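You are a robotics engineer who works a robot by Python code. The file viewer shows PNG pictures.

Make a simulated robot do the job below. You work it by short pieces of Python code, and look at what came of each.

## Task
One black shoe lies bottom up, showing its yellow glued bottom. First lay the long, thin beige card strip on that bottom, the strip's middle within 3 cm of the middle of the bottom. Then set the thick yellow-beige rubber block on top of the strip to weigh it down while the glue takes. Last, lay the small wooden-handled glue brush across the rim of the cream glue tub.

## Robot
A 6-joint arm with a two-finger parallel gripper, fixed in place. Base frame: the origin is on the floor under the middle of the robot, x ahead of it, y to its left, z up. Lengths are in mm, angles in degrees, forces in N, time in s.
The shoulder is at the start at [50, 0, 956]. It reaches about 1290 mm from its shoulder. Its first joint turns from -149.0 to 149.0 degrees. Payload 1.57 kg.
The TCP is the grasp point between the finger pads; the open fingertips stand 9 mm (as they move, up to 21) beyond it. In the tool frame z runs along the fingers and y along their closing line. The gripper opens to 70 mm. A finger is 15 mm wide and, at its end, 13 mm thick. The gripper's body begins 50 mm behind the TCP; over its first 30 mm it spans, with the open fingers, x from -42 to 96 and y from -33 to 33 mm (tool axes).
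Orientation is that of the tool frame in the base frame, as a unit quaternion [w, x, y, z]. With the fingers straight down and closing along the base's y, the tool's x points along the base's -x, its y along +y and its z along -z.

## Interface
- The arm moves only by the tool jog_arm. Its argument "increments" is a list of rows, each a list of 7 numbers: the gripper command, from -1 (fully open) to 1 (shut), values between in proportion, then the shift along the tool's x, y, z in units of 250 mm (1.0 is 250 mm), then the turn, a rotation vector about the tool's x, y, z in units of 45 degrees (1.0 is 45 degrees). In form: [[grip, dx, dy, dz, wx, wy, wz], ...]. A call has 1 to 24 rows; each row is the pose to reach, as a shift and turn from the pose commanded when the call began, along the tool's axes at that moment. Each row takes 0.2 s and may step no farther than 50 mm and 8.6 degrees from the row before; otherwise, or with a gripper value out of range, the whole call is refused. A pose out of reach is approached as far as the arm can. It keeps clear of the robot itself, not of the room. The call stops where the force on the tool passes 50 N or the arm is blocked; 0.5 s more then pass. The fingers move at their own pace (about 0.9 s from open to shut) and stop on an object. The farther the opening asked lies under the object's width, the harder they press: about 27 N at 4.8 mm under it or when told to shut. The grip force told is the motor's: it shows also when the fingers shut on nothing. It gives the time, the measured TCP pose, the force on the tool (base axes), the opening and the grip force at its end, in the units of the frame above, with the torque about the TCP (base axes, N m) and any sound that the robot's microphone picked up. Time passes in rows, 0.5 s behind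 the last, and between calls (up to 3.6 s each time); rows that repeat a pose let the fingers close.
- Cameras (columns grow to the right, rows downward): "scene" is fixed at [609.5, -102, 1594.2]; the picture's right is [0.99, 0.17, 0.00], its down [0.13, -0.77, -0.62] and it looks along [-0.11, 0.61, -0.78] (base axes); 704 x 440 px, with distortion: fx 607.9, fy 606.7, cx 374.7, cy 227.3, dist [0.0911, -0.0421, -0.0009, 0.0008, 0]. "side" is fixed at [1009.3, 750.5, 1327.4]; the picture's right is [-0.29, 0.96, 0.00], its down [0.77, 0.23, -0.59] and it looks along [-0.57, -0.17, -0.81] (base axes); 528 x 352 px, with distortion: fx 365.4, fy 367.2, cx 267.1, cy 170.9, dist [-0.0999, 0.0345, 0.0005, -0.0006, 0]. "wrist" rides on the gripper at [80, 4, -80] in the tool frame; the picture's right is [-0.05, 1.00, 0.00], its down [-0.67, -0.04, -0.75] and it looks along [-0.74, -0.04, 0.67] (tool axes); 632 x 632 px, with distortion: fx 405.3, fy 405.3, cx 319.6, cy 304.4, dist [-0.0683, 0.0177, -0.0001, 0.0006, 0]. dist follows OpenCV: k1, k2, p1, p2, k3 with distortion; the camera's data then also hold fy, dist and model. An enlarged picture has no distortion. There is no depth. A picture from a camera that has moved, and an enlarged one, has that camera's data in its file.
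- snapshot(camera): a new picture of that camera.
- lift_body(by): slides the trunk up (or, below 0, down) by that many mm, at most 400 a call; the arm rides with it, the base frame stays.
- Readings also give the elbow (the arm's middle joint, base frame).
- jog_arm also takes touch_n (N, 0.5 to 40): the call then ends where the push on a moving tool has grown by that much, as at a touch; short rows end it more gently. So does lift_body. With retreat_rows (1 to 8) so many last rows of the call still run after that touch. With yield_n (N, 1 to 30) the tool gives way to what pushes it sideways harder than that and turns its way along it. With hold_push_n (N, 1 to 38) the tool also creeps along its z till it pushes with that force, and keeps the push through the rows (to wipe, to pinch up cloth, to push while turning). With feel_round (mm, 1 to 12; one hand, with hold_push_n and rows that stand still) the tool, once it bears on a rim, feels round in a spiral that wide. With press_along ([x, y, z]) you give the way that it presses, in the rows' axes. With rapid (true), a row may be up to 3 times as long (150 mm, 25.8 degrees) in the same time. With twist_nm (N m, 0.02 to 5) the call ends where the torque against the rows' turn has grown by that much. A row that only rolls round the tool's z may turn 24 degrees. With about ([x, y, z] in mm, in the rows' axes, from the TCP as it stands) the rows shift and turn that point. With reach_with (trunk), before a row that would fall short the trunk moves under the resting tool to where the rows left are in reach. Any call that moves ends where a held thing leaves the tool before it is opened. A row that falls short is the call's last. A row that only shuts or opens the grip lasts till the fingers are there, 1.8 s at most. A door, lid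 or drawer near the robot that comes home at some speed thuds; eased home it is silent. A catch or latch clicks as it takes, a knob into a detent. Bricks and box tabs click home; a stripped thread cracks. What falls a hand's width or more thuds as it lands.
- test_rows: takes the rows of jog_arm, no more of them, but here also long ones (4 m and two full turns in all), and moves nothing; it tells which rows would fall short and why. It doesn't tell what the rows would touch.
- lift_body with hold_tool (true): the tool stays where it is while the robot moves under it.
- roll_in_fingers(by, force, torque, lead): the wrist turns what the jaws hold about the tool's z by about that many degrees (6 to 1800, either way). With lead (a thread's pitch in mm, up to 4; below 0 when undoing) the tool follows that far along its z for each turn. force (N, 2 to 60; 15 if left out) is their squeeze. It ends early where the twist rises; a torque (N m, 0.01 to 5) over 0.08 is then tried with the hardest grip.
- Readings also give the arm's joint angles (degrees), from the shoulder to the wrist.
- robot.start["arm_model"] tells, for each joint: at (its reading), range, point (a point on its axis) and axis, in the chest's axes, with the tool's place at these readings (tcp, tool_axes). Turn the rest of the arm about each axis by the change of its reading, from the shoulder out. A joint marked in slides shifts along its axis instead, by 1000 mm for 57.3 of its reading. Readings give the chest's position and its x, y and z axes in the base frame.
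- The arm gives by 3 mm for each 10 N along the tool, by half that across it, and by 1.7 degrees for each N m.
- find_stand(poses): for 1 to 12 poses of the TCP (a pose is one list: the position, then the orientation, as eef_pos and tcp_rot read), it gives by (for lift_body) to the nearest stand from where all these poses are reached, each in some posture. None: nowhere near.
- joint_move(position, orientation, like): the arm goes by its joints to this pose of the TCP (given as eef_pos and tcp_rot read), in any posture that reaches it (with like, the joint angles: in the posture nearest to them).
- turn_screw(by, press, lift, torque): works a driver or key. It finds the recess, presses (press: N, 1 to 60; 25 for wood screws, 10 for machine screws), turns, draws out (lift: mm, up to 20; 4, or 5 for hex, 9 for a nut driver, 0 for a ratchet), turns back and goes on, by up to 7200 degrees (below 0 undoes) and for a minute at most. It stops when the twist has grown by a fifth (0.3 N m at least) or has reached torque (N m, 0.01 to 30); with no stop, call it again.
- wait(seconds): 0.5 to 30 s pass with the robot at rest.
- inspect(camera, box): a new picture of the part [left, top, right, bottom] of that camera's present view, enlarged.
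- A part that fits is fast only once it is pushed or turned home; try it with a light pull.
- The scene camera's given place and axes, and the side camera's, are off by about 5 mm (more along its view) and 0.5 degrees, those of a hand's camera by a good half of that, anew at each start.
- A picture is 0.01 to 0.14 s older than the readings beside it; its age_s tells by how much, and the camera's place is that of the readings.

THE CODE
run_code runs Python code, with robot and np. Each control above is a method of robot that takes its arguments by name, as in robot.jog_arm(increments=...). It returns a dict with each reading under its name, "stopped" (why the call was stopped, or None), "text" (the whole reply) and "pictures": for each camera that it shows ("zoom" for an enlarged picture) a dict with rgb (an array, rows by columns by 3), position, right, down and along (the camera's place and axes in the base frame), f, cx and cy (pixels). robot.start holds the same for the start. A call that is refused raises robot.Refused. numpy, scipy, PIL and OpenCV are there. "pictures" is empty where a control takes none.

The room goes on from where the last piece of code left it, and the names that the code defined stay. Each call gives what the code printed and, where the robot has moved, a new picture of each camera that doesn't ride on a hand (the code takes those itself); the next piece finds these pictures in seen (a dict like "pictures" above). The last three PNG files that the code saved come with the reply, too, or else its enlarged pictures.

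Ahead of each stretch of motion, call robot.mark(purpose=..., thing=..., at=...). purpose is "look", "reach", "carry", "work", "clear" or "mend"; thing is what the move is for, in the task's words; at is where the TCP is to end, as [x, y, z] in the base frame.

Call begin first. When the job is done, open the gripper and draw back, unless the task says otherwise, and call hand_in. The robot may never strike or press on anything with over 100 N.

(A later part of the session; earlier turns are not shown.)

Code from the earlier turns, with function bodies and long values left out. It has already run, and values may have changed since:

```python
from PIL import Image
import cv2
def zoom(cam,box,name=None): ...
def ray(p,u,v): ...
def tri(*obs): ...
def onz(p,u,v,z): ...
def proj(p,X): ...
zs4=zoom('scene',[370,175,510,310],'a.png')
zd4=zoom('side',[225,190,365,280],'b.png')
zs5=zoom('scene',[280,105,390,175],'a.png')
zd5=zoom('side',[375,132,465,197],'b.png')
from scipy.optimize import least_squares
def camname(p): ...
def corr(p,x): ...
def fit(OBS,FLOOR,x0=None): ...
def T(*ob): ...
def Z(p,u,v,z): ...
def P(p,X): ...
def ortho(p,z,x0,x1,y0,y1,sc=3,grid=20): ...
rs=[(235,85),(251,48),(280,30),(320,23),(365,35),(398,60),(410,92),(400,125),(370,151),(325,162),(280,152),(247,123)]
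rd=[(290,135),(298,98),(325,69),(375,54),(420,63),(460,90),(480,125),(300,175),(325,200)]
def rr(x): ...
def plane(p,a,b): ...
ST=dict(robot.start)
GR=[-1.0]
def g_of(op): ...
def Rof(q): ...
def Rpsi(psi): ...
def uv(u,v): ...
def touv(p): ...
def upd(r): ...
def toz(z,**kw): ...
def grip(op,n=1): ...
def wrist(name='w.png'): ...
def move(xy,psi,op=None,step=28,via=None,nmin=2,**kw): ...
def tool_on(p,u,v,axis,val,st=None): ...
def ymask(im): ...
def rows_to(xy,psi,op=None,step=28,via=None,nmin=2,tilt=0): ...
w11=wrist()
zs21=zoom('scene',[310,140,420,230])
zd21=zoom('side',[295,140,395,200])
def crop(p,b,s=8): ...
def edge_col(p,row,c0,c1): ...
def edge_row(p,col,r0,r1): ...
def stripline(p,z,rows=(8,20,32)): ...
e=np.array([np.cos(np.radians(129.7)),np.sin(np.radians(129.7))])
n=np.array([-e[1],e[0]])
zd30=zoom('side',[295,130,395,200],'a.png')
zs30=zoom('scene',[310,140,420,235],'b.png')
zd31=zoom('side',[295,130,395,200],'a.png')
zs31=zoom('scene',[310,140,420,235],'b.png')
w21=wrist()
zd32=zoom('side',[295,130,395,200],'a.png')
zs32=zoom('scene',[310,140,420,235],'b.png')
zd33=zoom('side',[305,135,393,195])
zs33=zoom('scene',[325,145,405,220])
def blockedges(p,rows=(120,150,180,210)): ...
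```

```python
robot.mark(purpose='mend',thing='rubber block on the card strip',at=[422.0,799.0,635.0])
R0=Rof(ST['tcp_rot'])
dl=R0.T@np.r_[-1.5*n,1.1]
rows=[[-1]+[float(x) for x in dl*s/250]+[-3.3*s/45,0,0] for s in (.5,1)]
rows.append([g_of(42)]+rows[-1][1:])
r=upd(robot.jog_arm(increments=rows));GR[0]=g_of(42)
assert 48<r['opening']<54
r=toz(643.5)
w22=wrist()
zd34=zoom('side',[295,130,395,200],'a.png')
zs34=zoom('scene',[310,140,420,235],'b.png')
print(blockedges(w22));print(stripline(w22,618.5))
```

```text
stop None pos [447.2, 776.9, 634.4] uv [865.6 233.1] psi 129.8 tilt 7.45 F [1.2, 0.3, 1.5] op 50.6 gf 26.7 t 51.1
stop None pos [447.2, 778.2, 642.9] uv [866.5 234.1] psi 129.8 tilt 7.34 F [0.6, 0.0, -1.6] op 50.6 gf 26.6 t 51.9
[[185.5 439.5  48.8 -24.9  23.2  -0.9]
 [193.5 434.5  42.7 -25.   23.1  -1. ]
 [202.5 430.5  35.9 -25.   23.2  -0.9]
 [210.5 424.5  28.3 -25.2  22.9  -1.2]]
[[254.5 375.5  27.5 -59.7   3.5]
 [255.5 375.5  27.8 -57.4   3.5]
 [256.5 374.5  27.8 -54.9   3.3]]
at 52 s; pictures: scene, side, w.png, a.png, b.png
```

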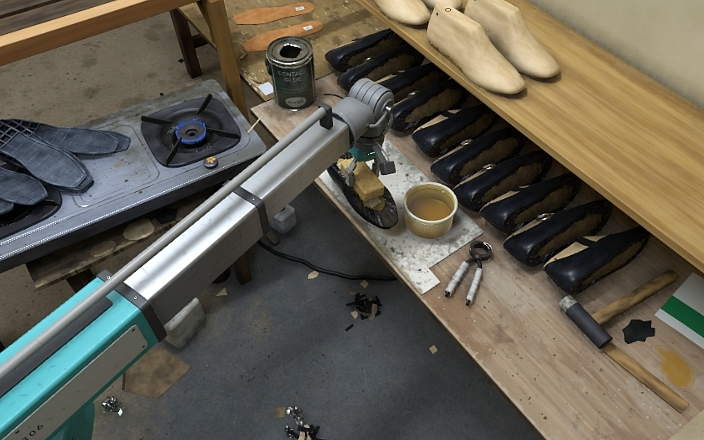

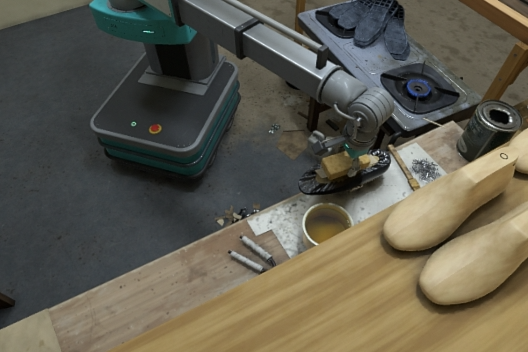

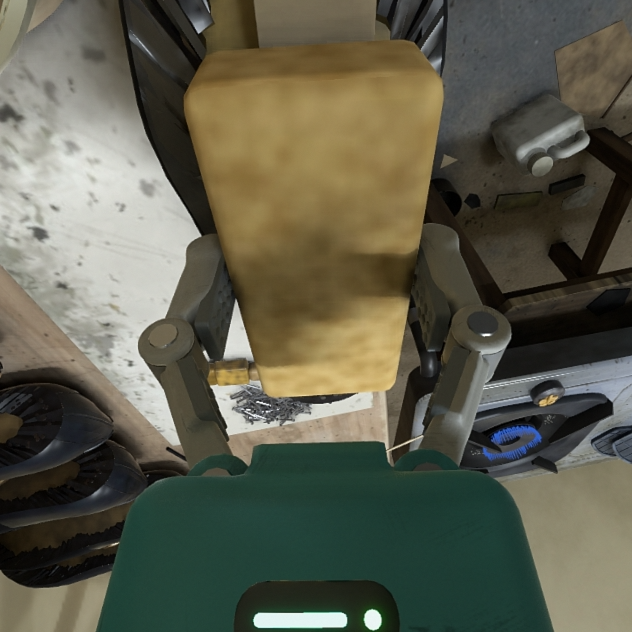

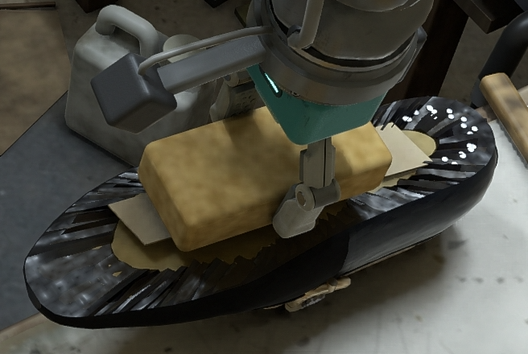

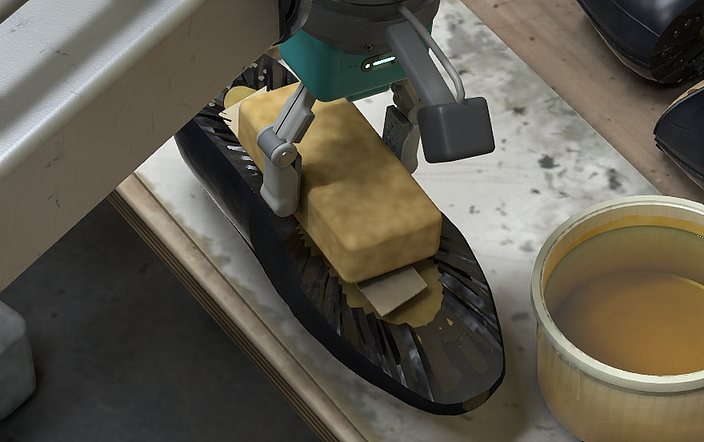

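```python
tg=np.array(ST['eef_pos'][:2])+30*e+3.5*n
robot.mark(purpose='mend',thing='rubber block on the card strip',at=[float(tg[0]),float(tg[1]),633.0])
rows=rows_to(tg,128.8,step=14,tilt=4.4,nmin=4)
r=upd(robot.jog_arm(increments=rows));print(tg)
r=toz(635,touch_n=2)
w23=wrist()
zd35=zoom('side',[295,130,395,200],'a.png')
zs35=zoom('scene',[310,140,420,235],'b.png')
print(blockedges(w23));print(stripline(w23,616))
```

```text
stop None pos [425.1, 796.9, 642.6] uv [864.1 262.9] psi 129.0 tilt 4.33 F [0.5, 0.0, -1.4] op 50.6 gf 26.6 t 53.2
[425.3 799. ]
stop None pos [425.9, 798.9, 635.7] uv [866.1 263.8] psi 129.0 tilt 4.33 F [-0.1, -0.2, -1.1] op 50.6 gf 26.9 t 54.2
[[185.5 439.5  48.5 -25.2  23.2  -1. ]
 [193.5 434.5  42.3 -25.4  23.1  -1.1]
 [202.5 429.5  35.5 -25.3  23.   -1.2]
 [210.5 424.5  27.8 -25.6  22.9  -1.3]]
[[246.5 375.5  28.6 -60.8  -0. ]
 [248.5 375.5  28.6 -58.5  -0. ]
 [249.5 374.5  28.6 -56.2  -0.2]]
at 54 s; pictures: scene, side, w.png, a.png, b.png
```

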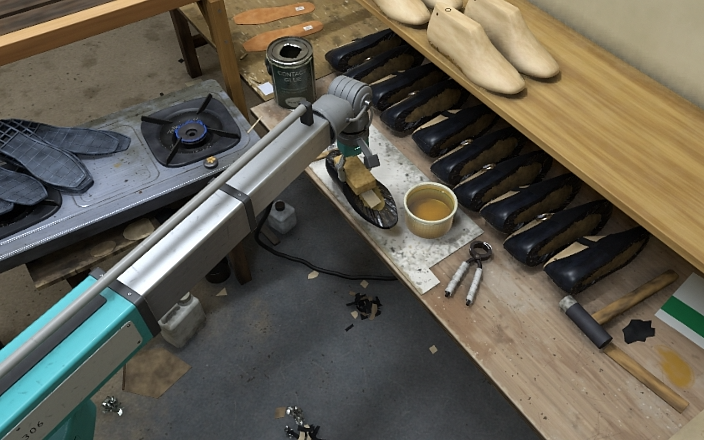

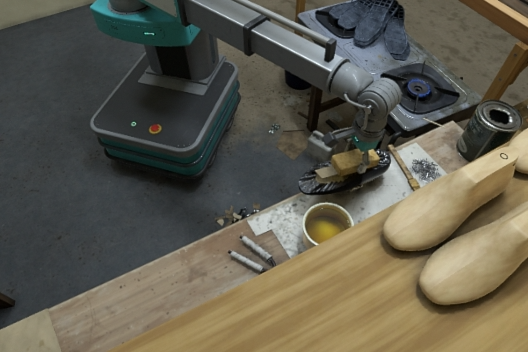

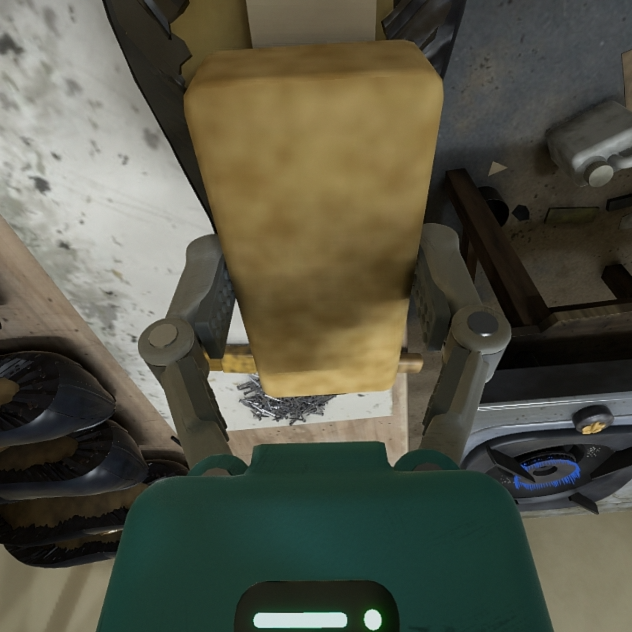

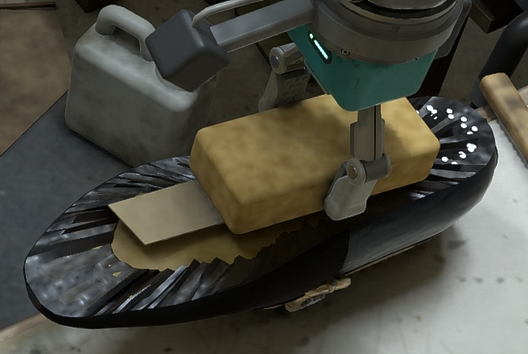

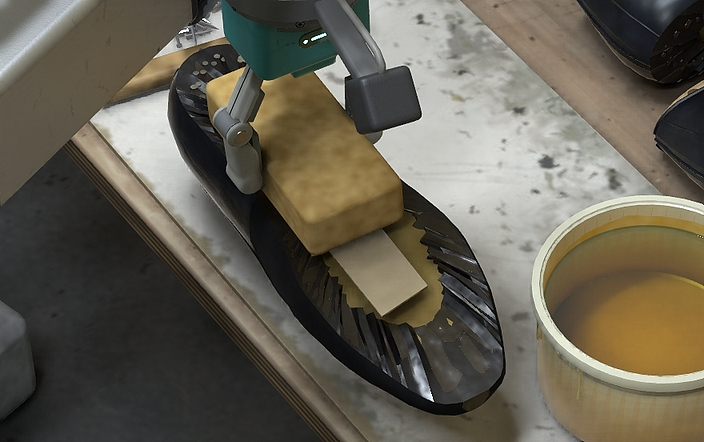

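```python
r=upd(robot.lift_body(by=-3.3,touch_n=2))
w24=wrist()
print(stripline(w24,616))
zd36=zoom('side',[295,130,395,200],'a.png')
zs36=zoom('scene',[310,140,420,235],'b.png')
```

```text
stop the force on the tool changed by as much as was asked; the commanded pose is now the measured one pos [426.7, 798.4, 633.7] uv [866.3 262.8] psi 129.0 tilt 4.33 F [0.8, 0.0, -1.0] op 50.6 gf 26.3 t 55.2
[[246.5 375.5  28.1 -59.5   1.9]
 [247.5 375.5  28.3 -57.2   1.8]
 [249.5 375.5  28.3 -54.9   1.9]]
at 55 s; pictures: scene, side, w.png, a.png, b.png
```

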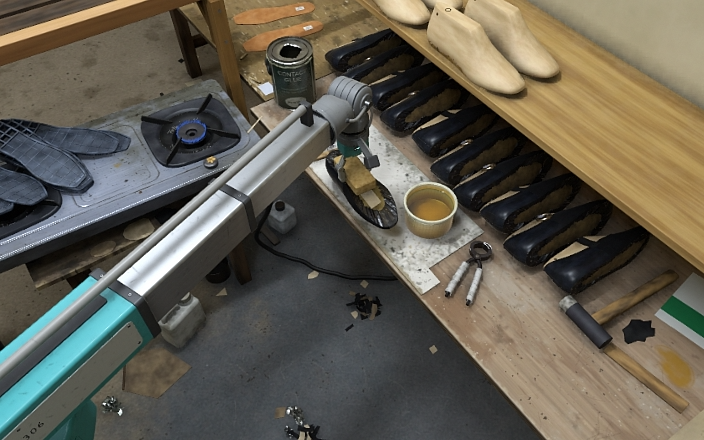

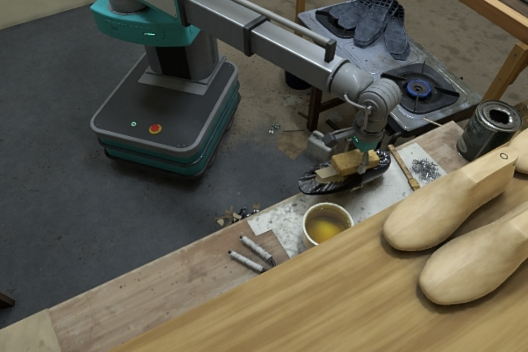

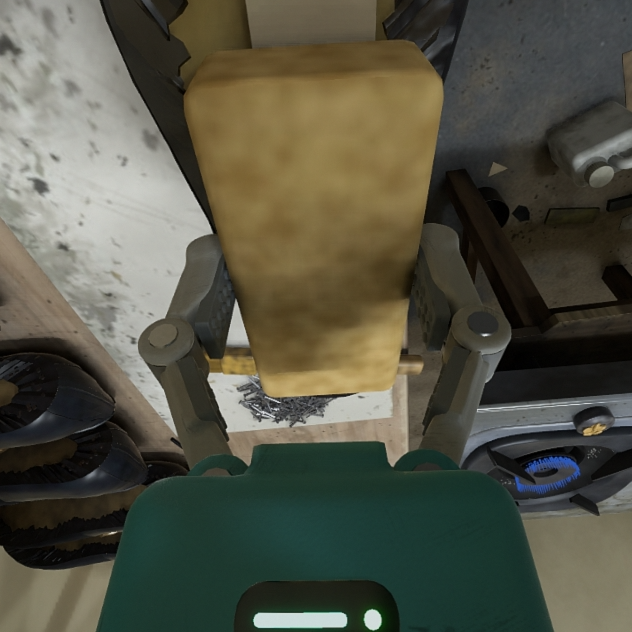

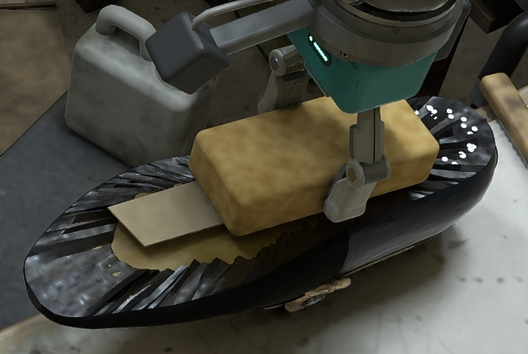

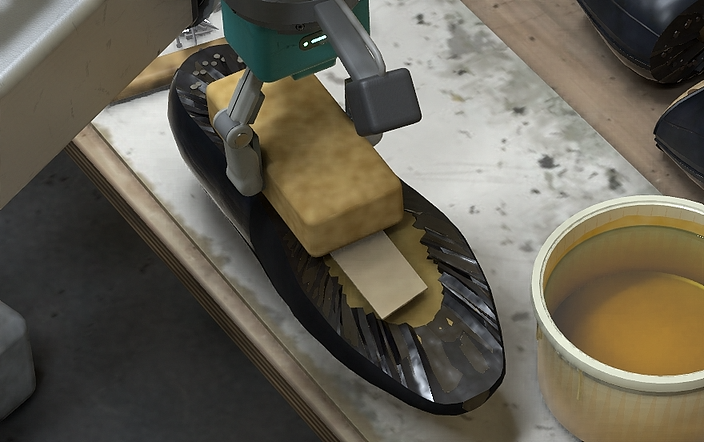

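```python
robot.mark(purpose='clear',thing='yellow-beige rubber block',at=[426.0,798.0,675.0])
r=grip(70)
w25=wrist()
zd37=zoom('side',[295,130,395,200],'a.png')
zs37=zoom('scene',[310,140,420,235],'b.png')
print(blockedges(w25))
```

```text
stop None pos [426.7, 798.5, 633.8] uv [866.3 262.9] psi 129.0 tilt 4.33 F [0.0, 0.3, -0.8] op 69.4 gf 0.1 t 56.0
[[182.5 436.5  46.9 -23.6  24.6   0.5]
 [191.5 431.5  40.8 -23.6  24.5   0.4]
 [199.5 427.5  34.  -23.9  24.6   0.4]
 [208.5 422.5  26.3 -23.9  24.4   0.3]]
at 56 s; pictures: scene, side, w.png, a.png, b.png
```

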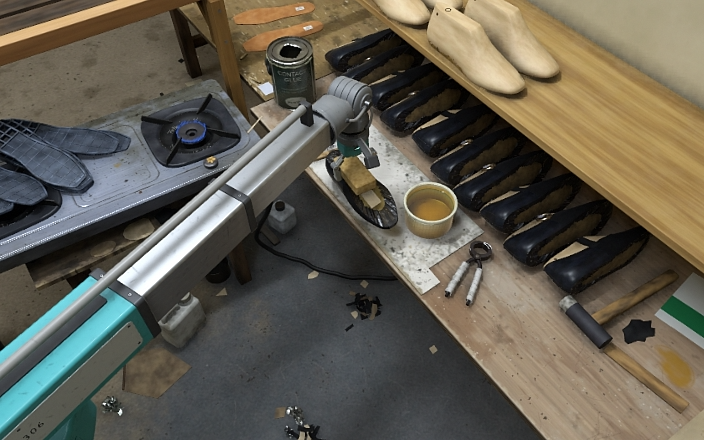

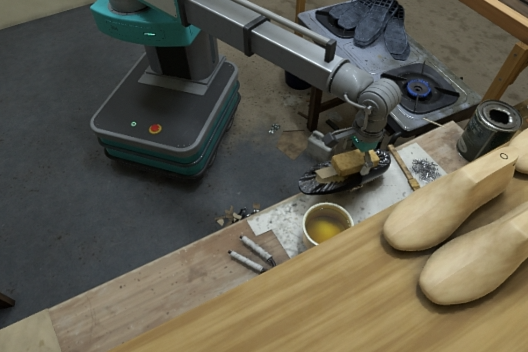

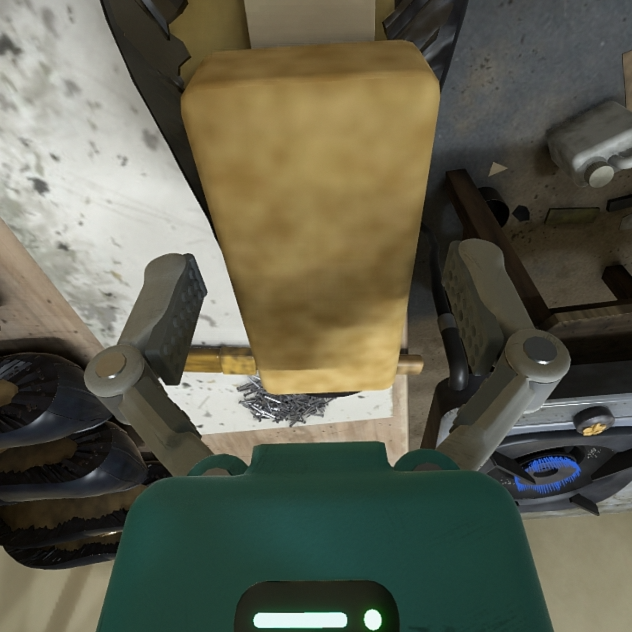

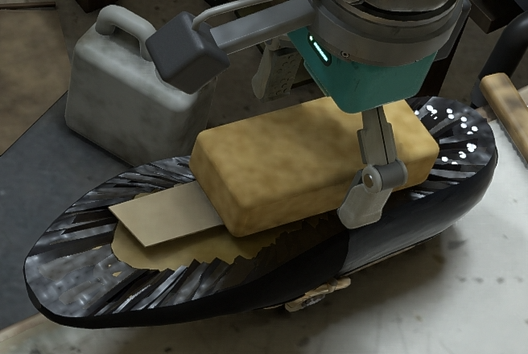

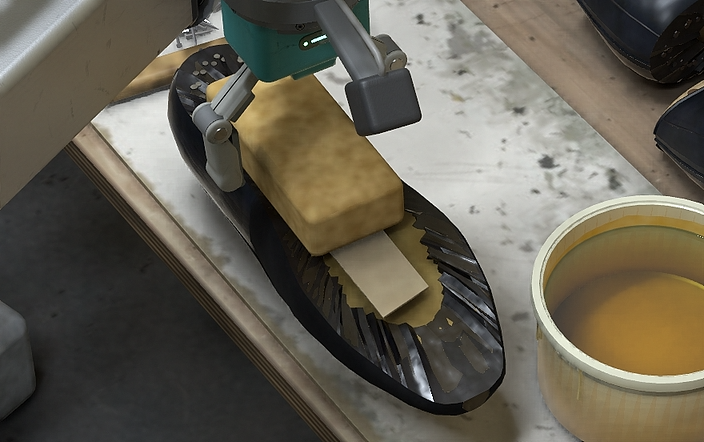

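```python
Image.fromarray(np.hstack([ortho(zs5,536,230,440,850,1040,3.6),ortho(zd5,536,230,440,850,1040,3.6)])).save('a.png')
print('brush',T((zs5,110,361),(zd5,93,72)),T((zs5,402,254),(zd5,233,251)),T((zs5,421,289),(zd5,195,262)),T((zs5,461,235),(zd5,259,289)),T((zs5,481,268),(zd5,221,302)))
print('slab',T((zs5,56,236),(zd5,238,57)))
rw=[(21,282),(30,255),(60,237),(100,233),(222,265),(250,300),(258,330),(250,360),(220,378),(40,330),(70,356)]
def rr(x):
    return [np.linalg.norm(Z(p,u,v,x[2])[:2]-x[:2])-x[3] for p,l in ((zs4,rs[:8]),(zd4,rd),(w11,rw[:1]+rw[6:])) for u,v in l]
t=least_squares(rr,[600,720,590,55]);print('tub',t.x,t.fun)
Image.fromarray(np.hstack([ortho(p,593,520,670,695,845,3.4) for p in (zs4,zd4,w11)])).save('b.png')
zw38=zoom('wrist',[150,320,450,440],'c.png')
```

```text
brush (array([260.8, 892. , 536.9]), [0.2, 0.2]) (array([359. , 969.9, 535.7]), [0.5, 0.5]) (array([370.1, 952.8, 534.6]), [0.2, 0.2]) (array([380.2, 982.9, 537.2]), [0.7, 0.7]) (array([391.6, 966.4, 536. ]), [0.1, 0.1])
slab (array([218.4, 967.5, 526. ]), [1.0, 1.0])
tub [596.7 769.2 597.2  57.6] [ 2.   1.  -0.3 -0.9 -2.9 -1.9 -1.1  0.4 -0.2 -0.3 -0.5 -0.1 -0.1  0.7
  0.8  1.3 -0.1  1.3 -1.1 -0.5 -1.3  1.4  2.3]
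at 56 s; pictures: a.png, b.png, c.png
```

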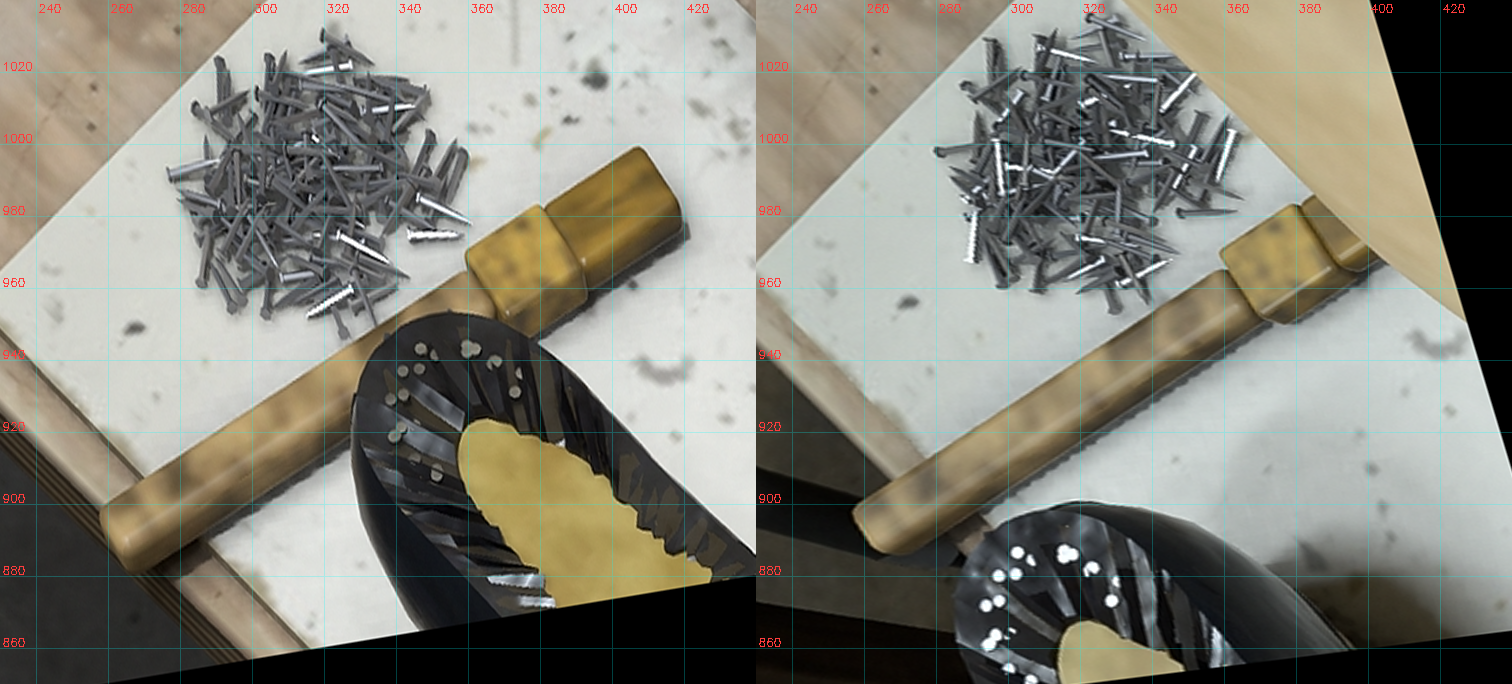

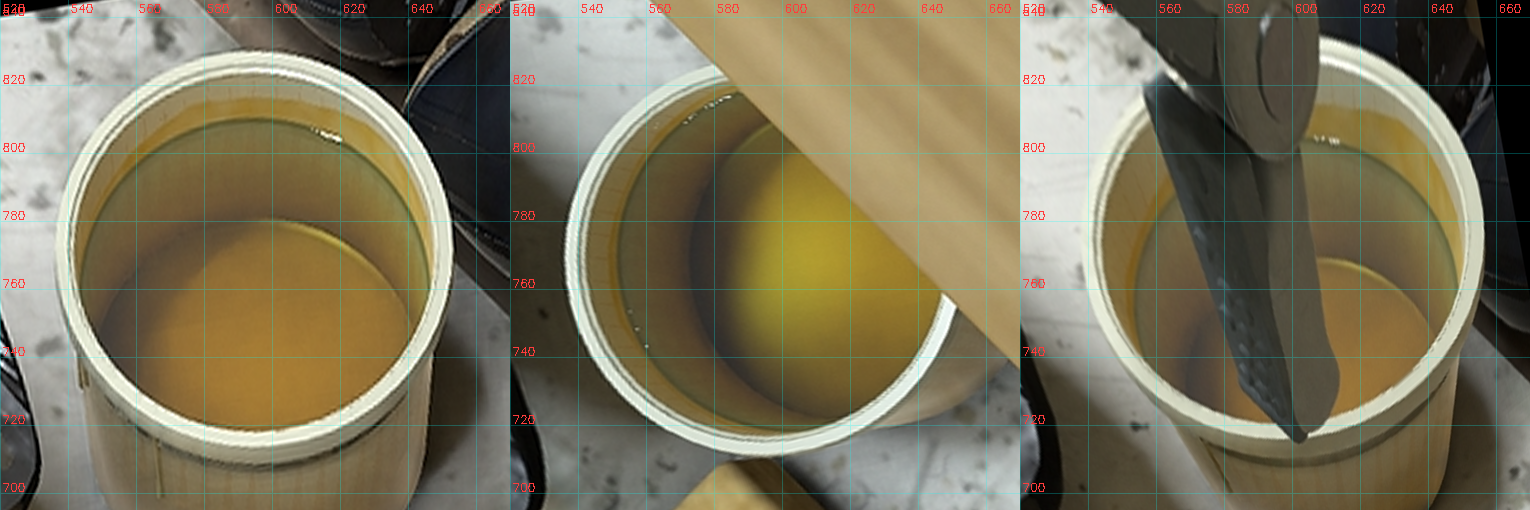

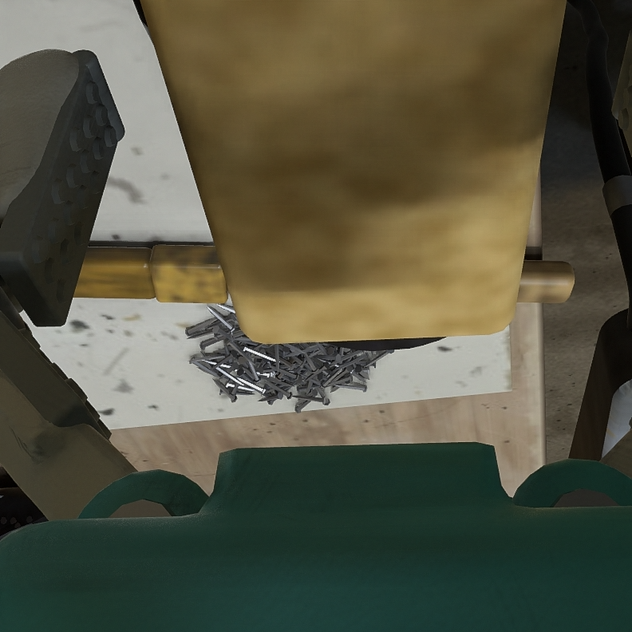

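```python
eb=np.array([np.cos(np.radians(33.4)),np.sin(np.radians(33.4))]);nb=np.array([-eb[1],eb[0]])
H0=np.array([261.0,893.3]);GB=H0+58*eb
r=toz(678)
assert r['stopped'] is None
robot.mark(purpose='reach',thing='glue brush',at=[float(GB[0]),float(GB[1]),549.5])
move(GB,33.4,28)
w26=wrist('a.png')
zd39=zoom('side',[295,110,440,210],'b.png')
Image.fromarray(ortho(w26,536,230,440,830,1040,3.6)).save('c.png')
```

```text
stop None pos [425.3, 798.9, 677.1] uv [865.6 264.2] psi 129.0 tilt 4.33 F [-0.4, -1.6, 0.0] op 69.4 gf 0.1 t 57.1
stop None pos [310.5, 925.5, 678.6] uv [874.  434.9] psi 33.4 tilt 0.00 F [-0.2, -0.6, 0.1] op 28.9 gf 0.0 t 61.0
at 61 s; pictures: scene, side, a.png, b.png, c.png
```

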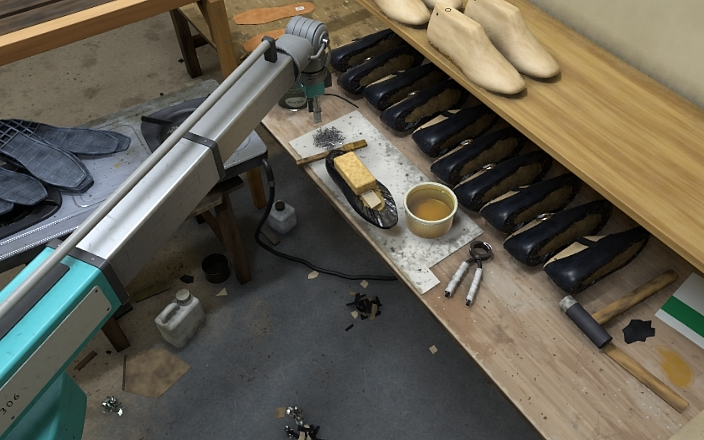

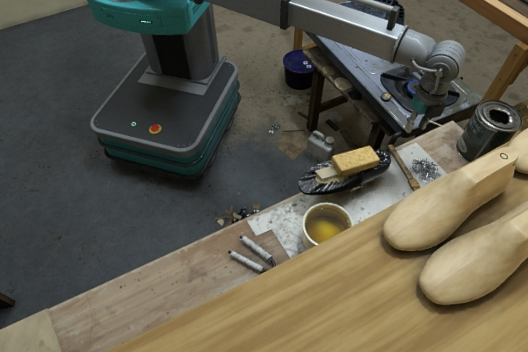

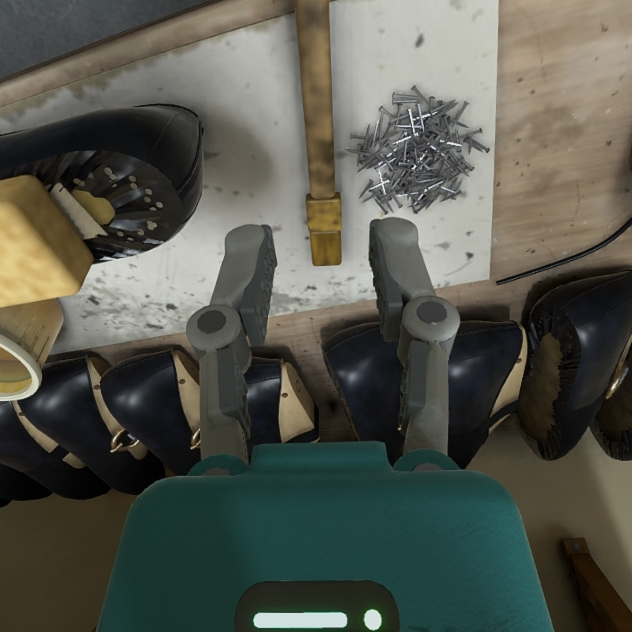

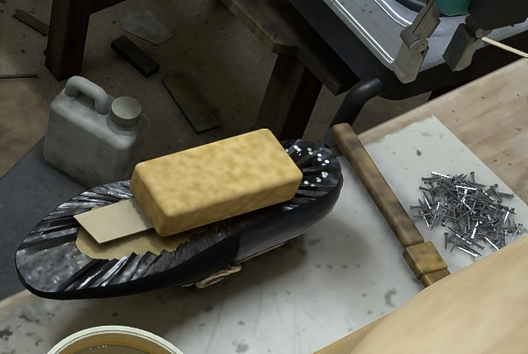

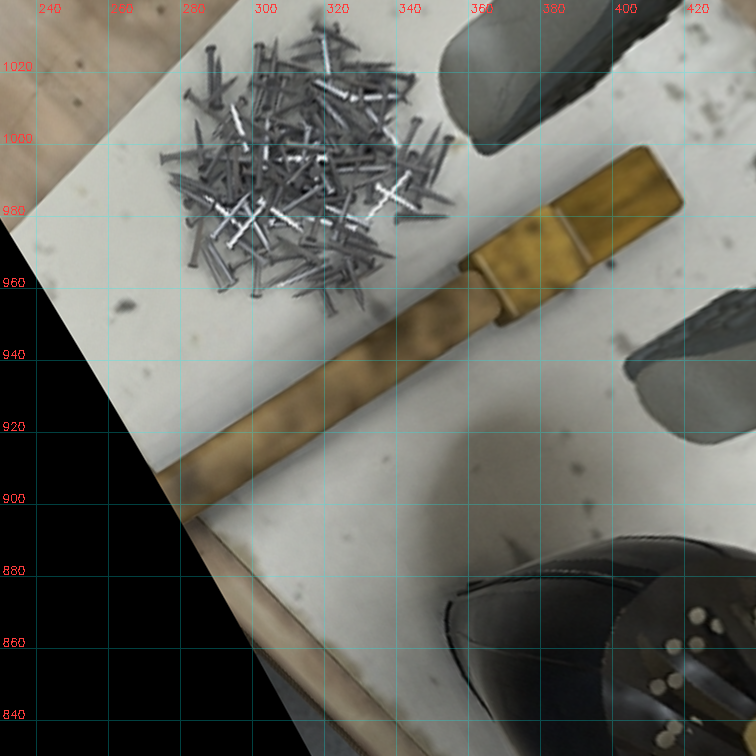

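```python
r=toz(549.5)
w27=wrist('a.png')
zd40=zoom('side',[360,110,450,200],'b.png')
zw40=zoom('wrist',[190,140,450,400],'c.png')
```

```text
stop None pos [310.2, 925.9, 547.7] uv [874.1 435.4] psi 33.4 tilt 0.16 F [0.0, -0.2, -0.3] op 28.2 gf 0.0 t 63.0
at 63 s; pictures: scene, side, a.png, b.png, c.png
```

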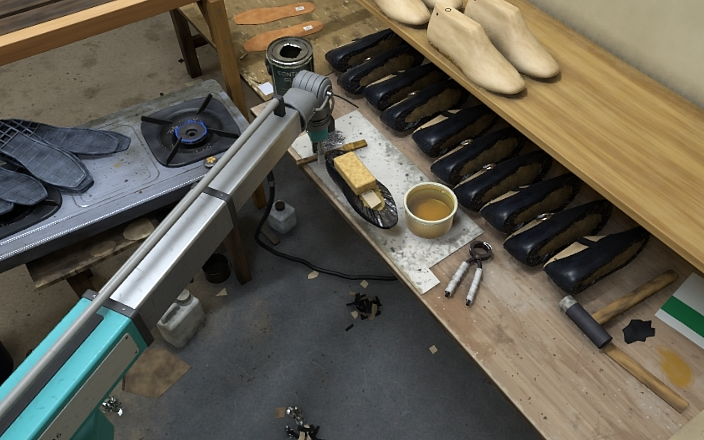

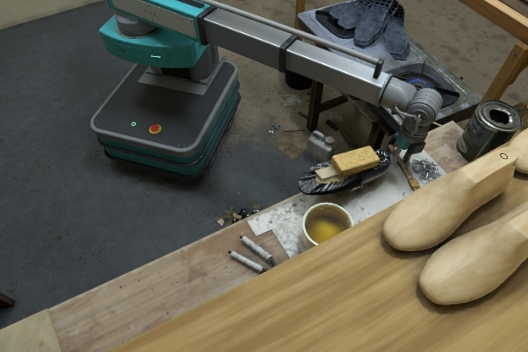

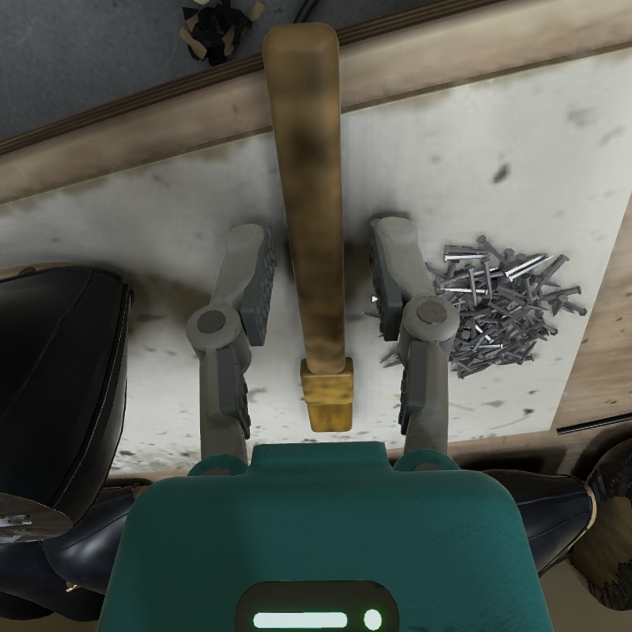

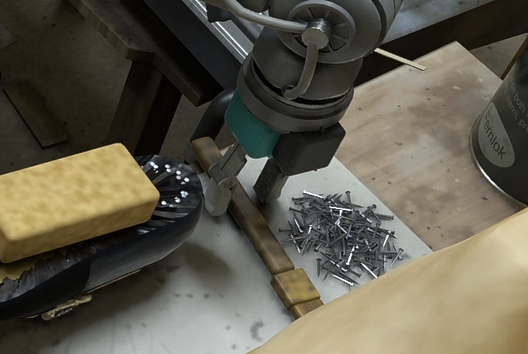

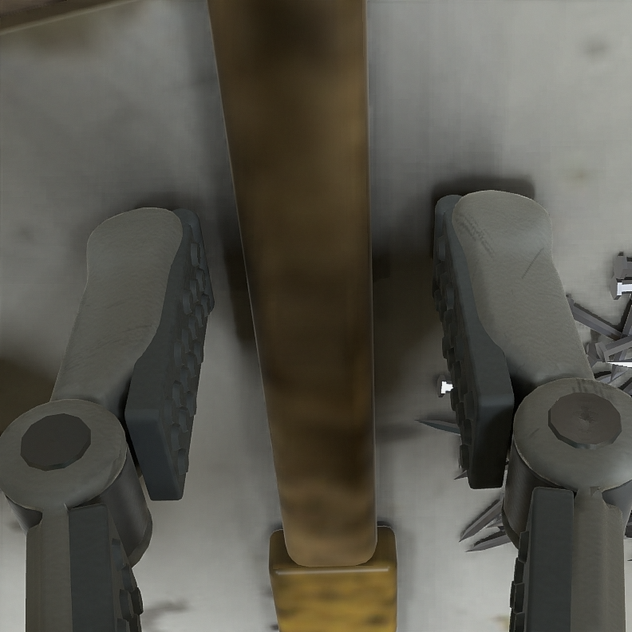

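```python
r=grip(10)
w28=wrist('a.png')
assert 12<r['opening']<19
robot.mark(purpose='carry',thing='glue brush',at=[575.0,757.0,615.0])
r=toz(690)
w29=wrist('b.png')
zs41=zoom('scene',[260,60,400,170],'c.png')
```

```text
stop None pos [310.2, 926.0, 547.7] uv [874.1 435.4] psi 33.4 tilt 0.11 F [0.2, 0.5, 0.3] op 16.3 gf 16.4 t 63.8
stop None pos [311.0, 925.8, 690.3] uv [874.5 434.7] psi 33.4 tilt 0.11 F [-0.1, -0.8, -0.5] op 16.3 gf 27.1 t 65.9
at 66 s; pictures: scene, side, a.png, b.png, c.png
```

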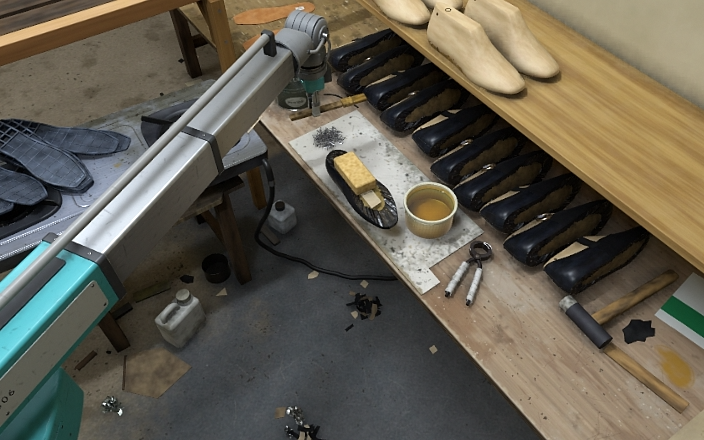

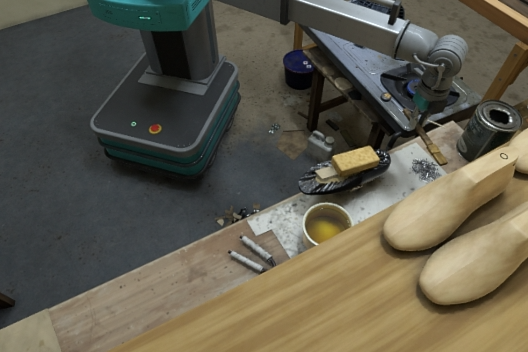

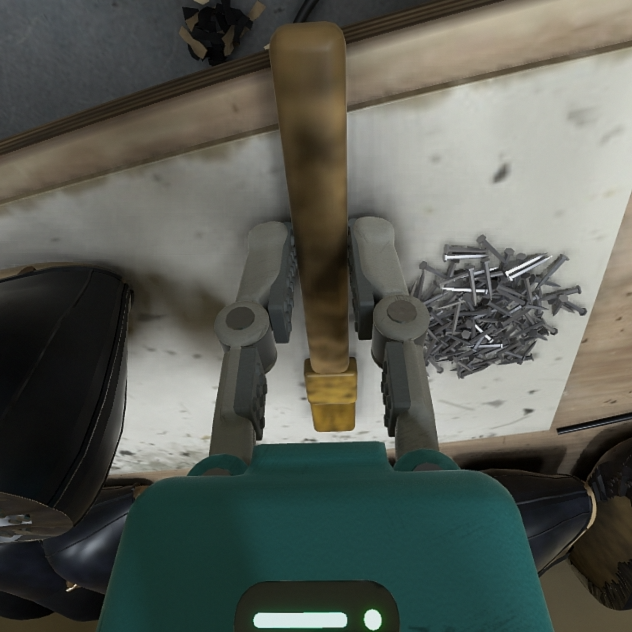

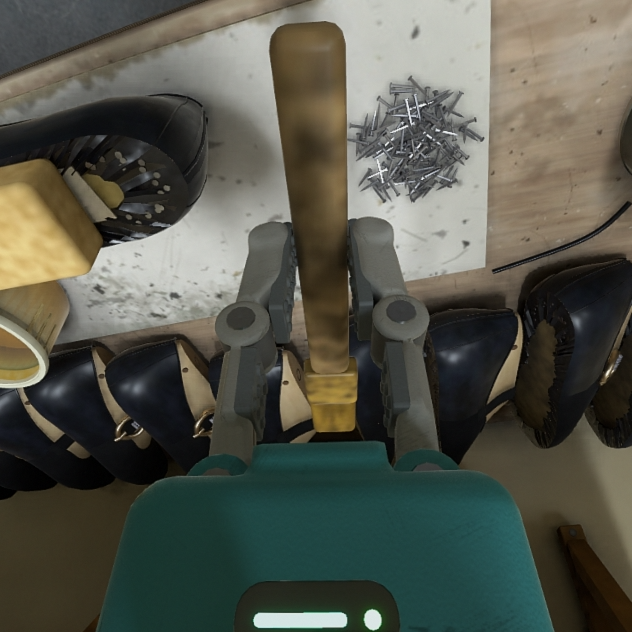

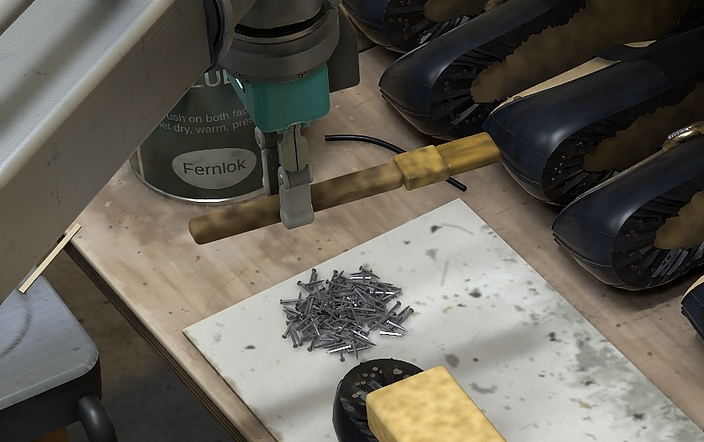

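```python
TC=np.array([595.5,771.0]);PB=-35
et=np.array([np.cos(np.radians(PB)),np.sin(np.radians(PB))]);nt=np.array([-et[1],et[0]])
QB=TC-26*et
robot.mark(purpose='carry',thing='glue brush',at=[float(QB[0]),float(QB[1]),614.0])
move(QB,PB,step=26)
r=toz(635)
w30=wrist('a.png')
zs42=zoom('scene',[370,110,520,250],'b.png')
im=ortho(w30,593.5,510,700,690,860,4)
c=np.array(ST['eef_pos'][:2])
pts=[c+a*et+b*nt for a,b in ((-59,8),(-59,-8),(64,-8),(64,-10),(90,-10),(90,-9),(123,-9),(123,9),(90,9),(90,10),(64,10),(64,8))]
cv2.polylines(im,[np.array([[(p[0]-510)*4,(860-p[1])*4] for p in pts],np.int32)],True,(255,0,0),1)
Image.fromarray(im).save('c.png')
```

```text
stop None pos [573.7, 785.8, 691.3] uv [961.3 150. ] psi -35.0 tilt 0.26 F [0.1, -0.4, 0.1] op 16.3 gf 26.5 t 70.0
stop None pos [573.6, 786.1, 634.6] uv [961.5 150.3] psi -34.9 tilt 0.11 F [-0.5, 0.4, 0.4] op 16.3 gf 26.4 t 71.2
at 71 s; pictures: scene, side, a.png, b.png, c.png
```

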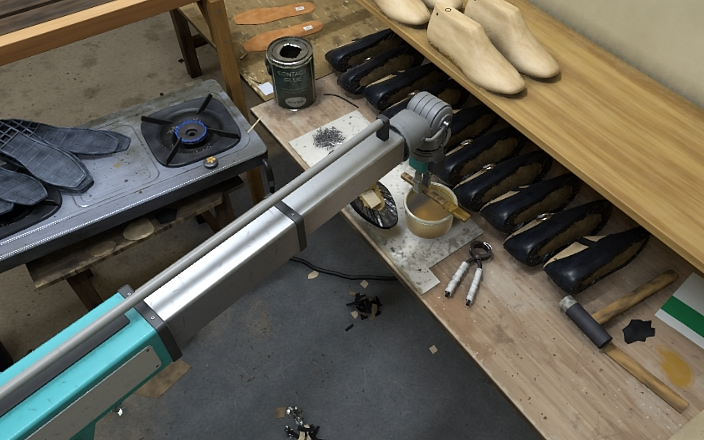

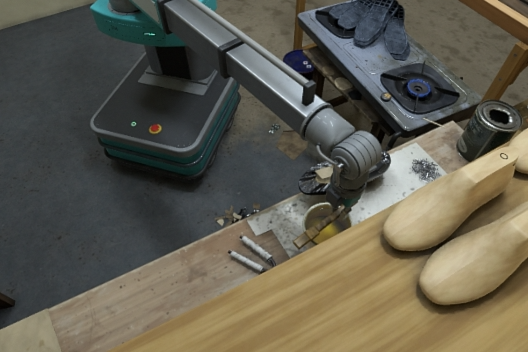

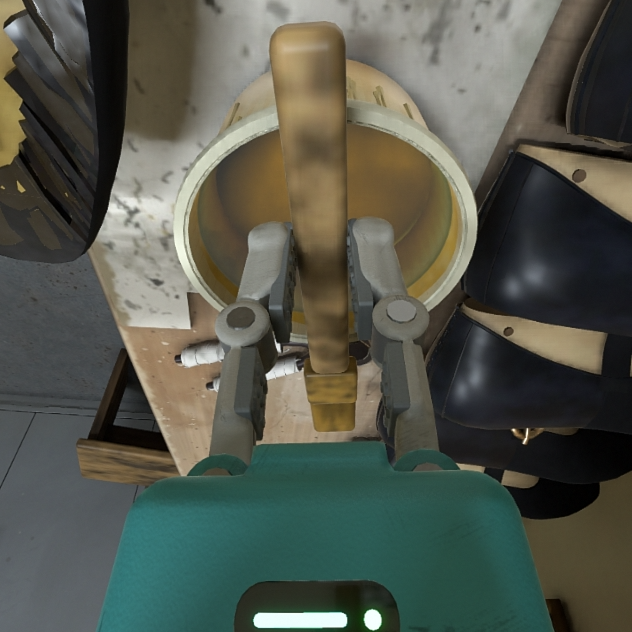

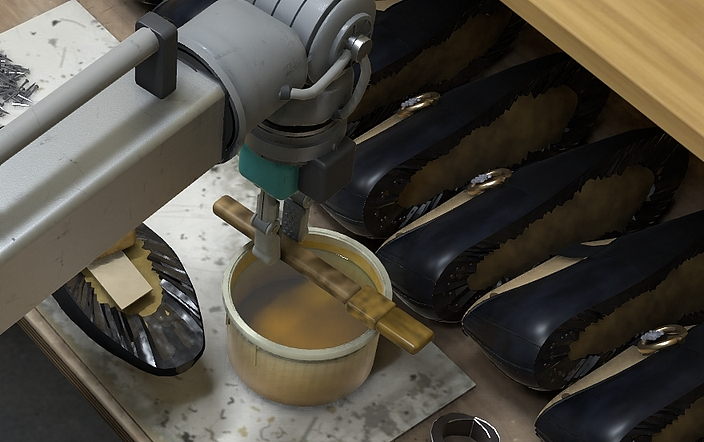

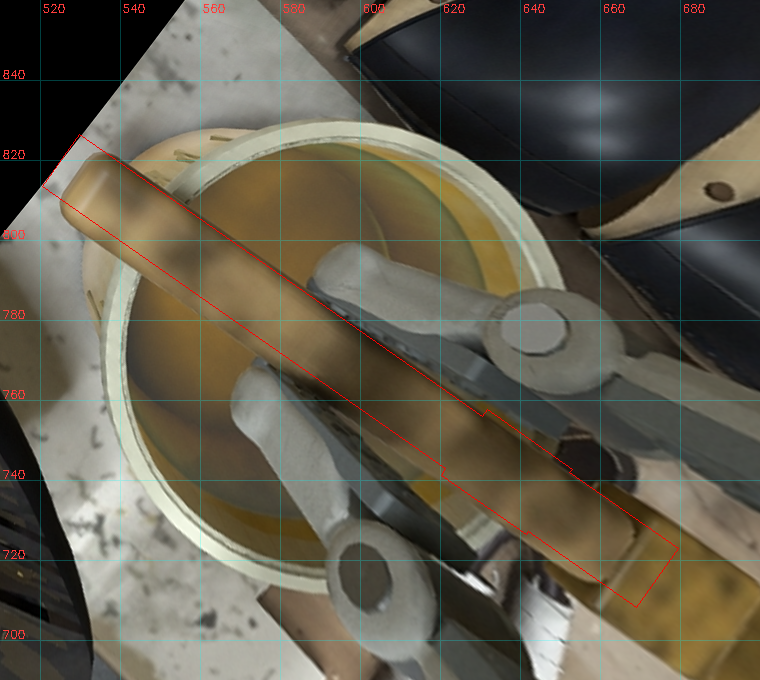

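```python
r=toz(614.0,touch_n=2);print(r['text'])
w31=wrist('a.png')
zs43=zoom('scene',[385,160,485,245],'b.png')
zd43=zoom('side',[280,180,370,260],'c.png')
```

```text
stop the force on the tool changed by as much as was asked; the commanded pose is now the measured one pos [575.1, 784.6, 613.4] uv [961.5 148.1] psi -34.9 tilt 0.11 F [0.4, 1.1, 2.3] op 16.3 gf 27.0 t 73.3
clock: 73.3
eef_pos: [575.1, 784.6, 613.4]
tcp_rot: [0.0, 0.3, 0.954, 0.001]
contact_force: [0.4, 1.1, 2.3]
wrist_torque: [0.04, 0.01, 0.05]
opening: 16.3
gripper_force: 27.0
joint angles: [-56.3, 0.0, 13.3, 13.3, 0.0, -89.9, 91.2]
elbow: [520.3, 703.0, 802.7]
trunk travel left (down, up): [-296.0, 674.0]
chest position: [0.2, 0.4, 800.5]
chest axes: [[1.0, 0.0, 0.0], [0.0, 1.0, 0.0], [0.0, 0.0, 1.0]]
stopped: the force on the tool changed by as much as was asked; the commanded pose is now the measured one
at 73 s; pictures: scene, side, a.png, b.png, c.png
```

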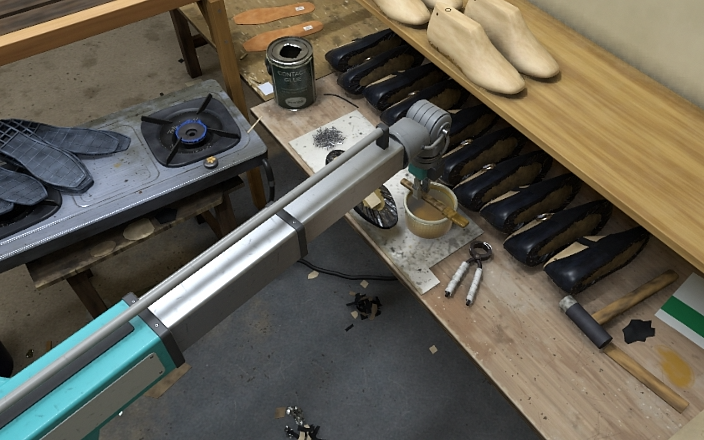

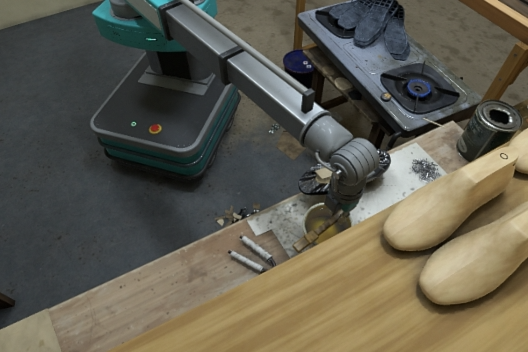

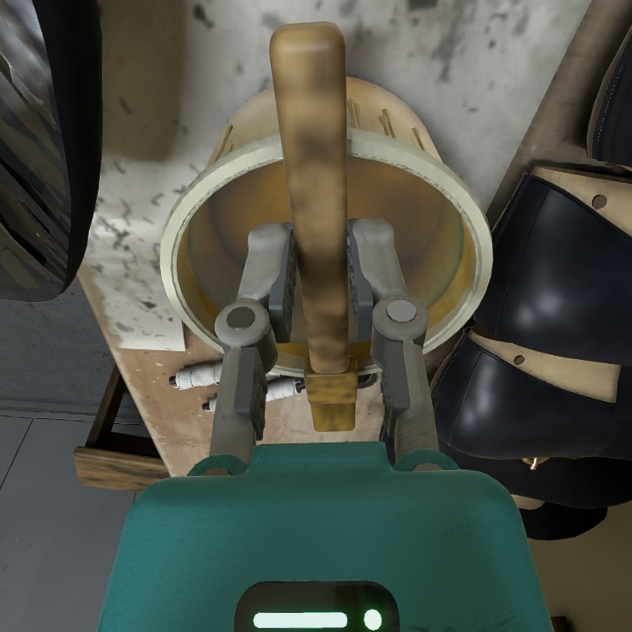

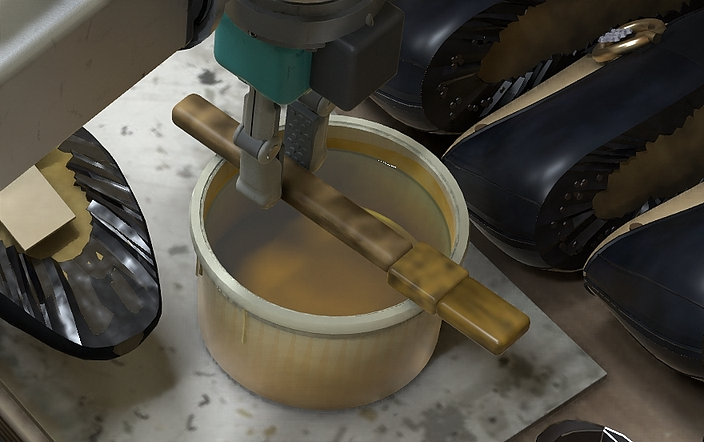

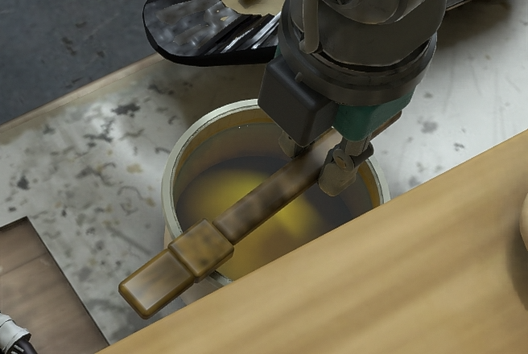

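```python
robot.mark(purpose='clear',thing='glue brush',at=[400.0,540.0,740.0])
r=grip(36)
r=toz(740)
assert r['stopped'] is None
move((400,540),PB,70,step=30)
zs44=zoom('scene',[290,125,490,260],'a.png')
zd44=zoom('side',[280,130,420,260],'b.png')
w32=wrist('c.png')
```

```text
stop None pos [575.2, 784.6, 613.2] uv [961.5 148.1] psi -34.9 tilt 0.11 F [0.2, -0.3, 0.0] op 35.9 gf 0.1 t 74.1
stop None pos [574.7, 786.4, 742.1] uv [962.4 149.7] psi -34.9 tilt 0.11 F [-0.1, 0.1, -0.4] op 35.9 gf 0.0 t 76.2
stop None pos [400.0, 539.8, 741.1] uv [664.5  98.9] psi -34.9 tilt 0.11 F [-0.2, -0.6, 0.2] op 69.7 gf 0.1 t 79.6
at 80 s; pictures: scene, side, a.png, b.png, c.png
```

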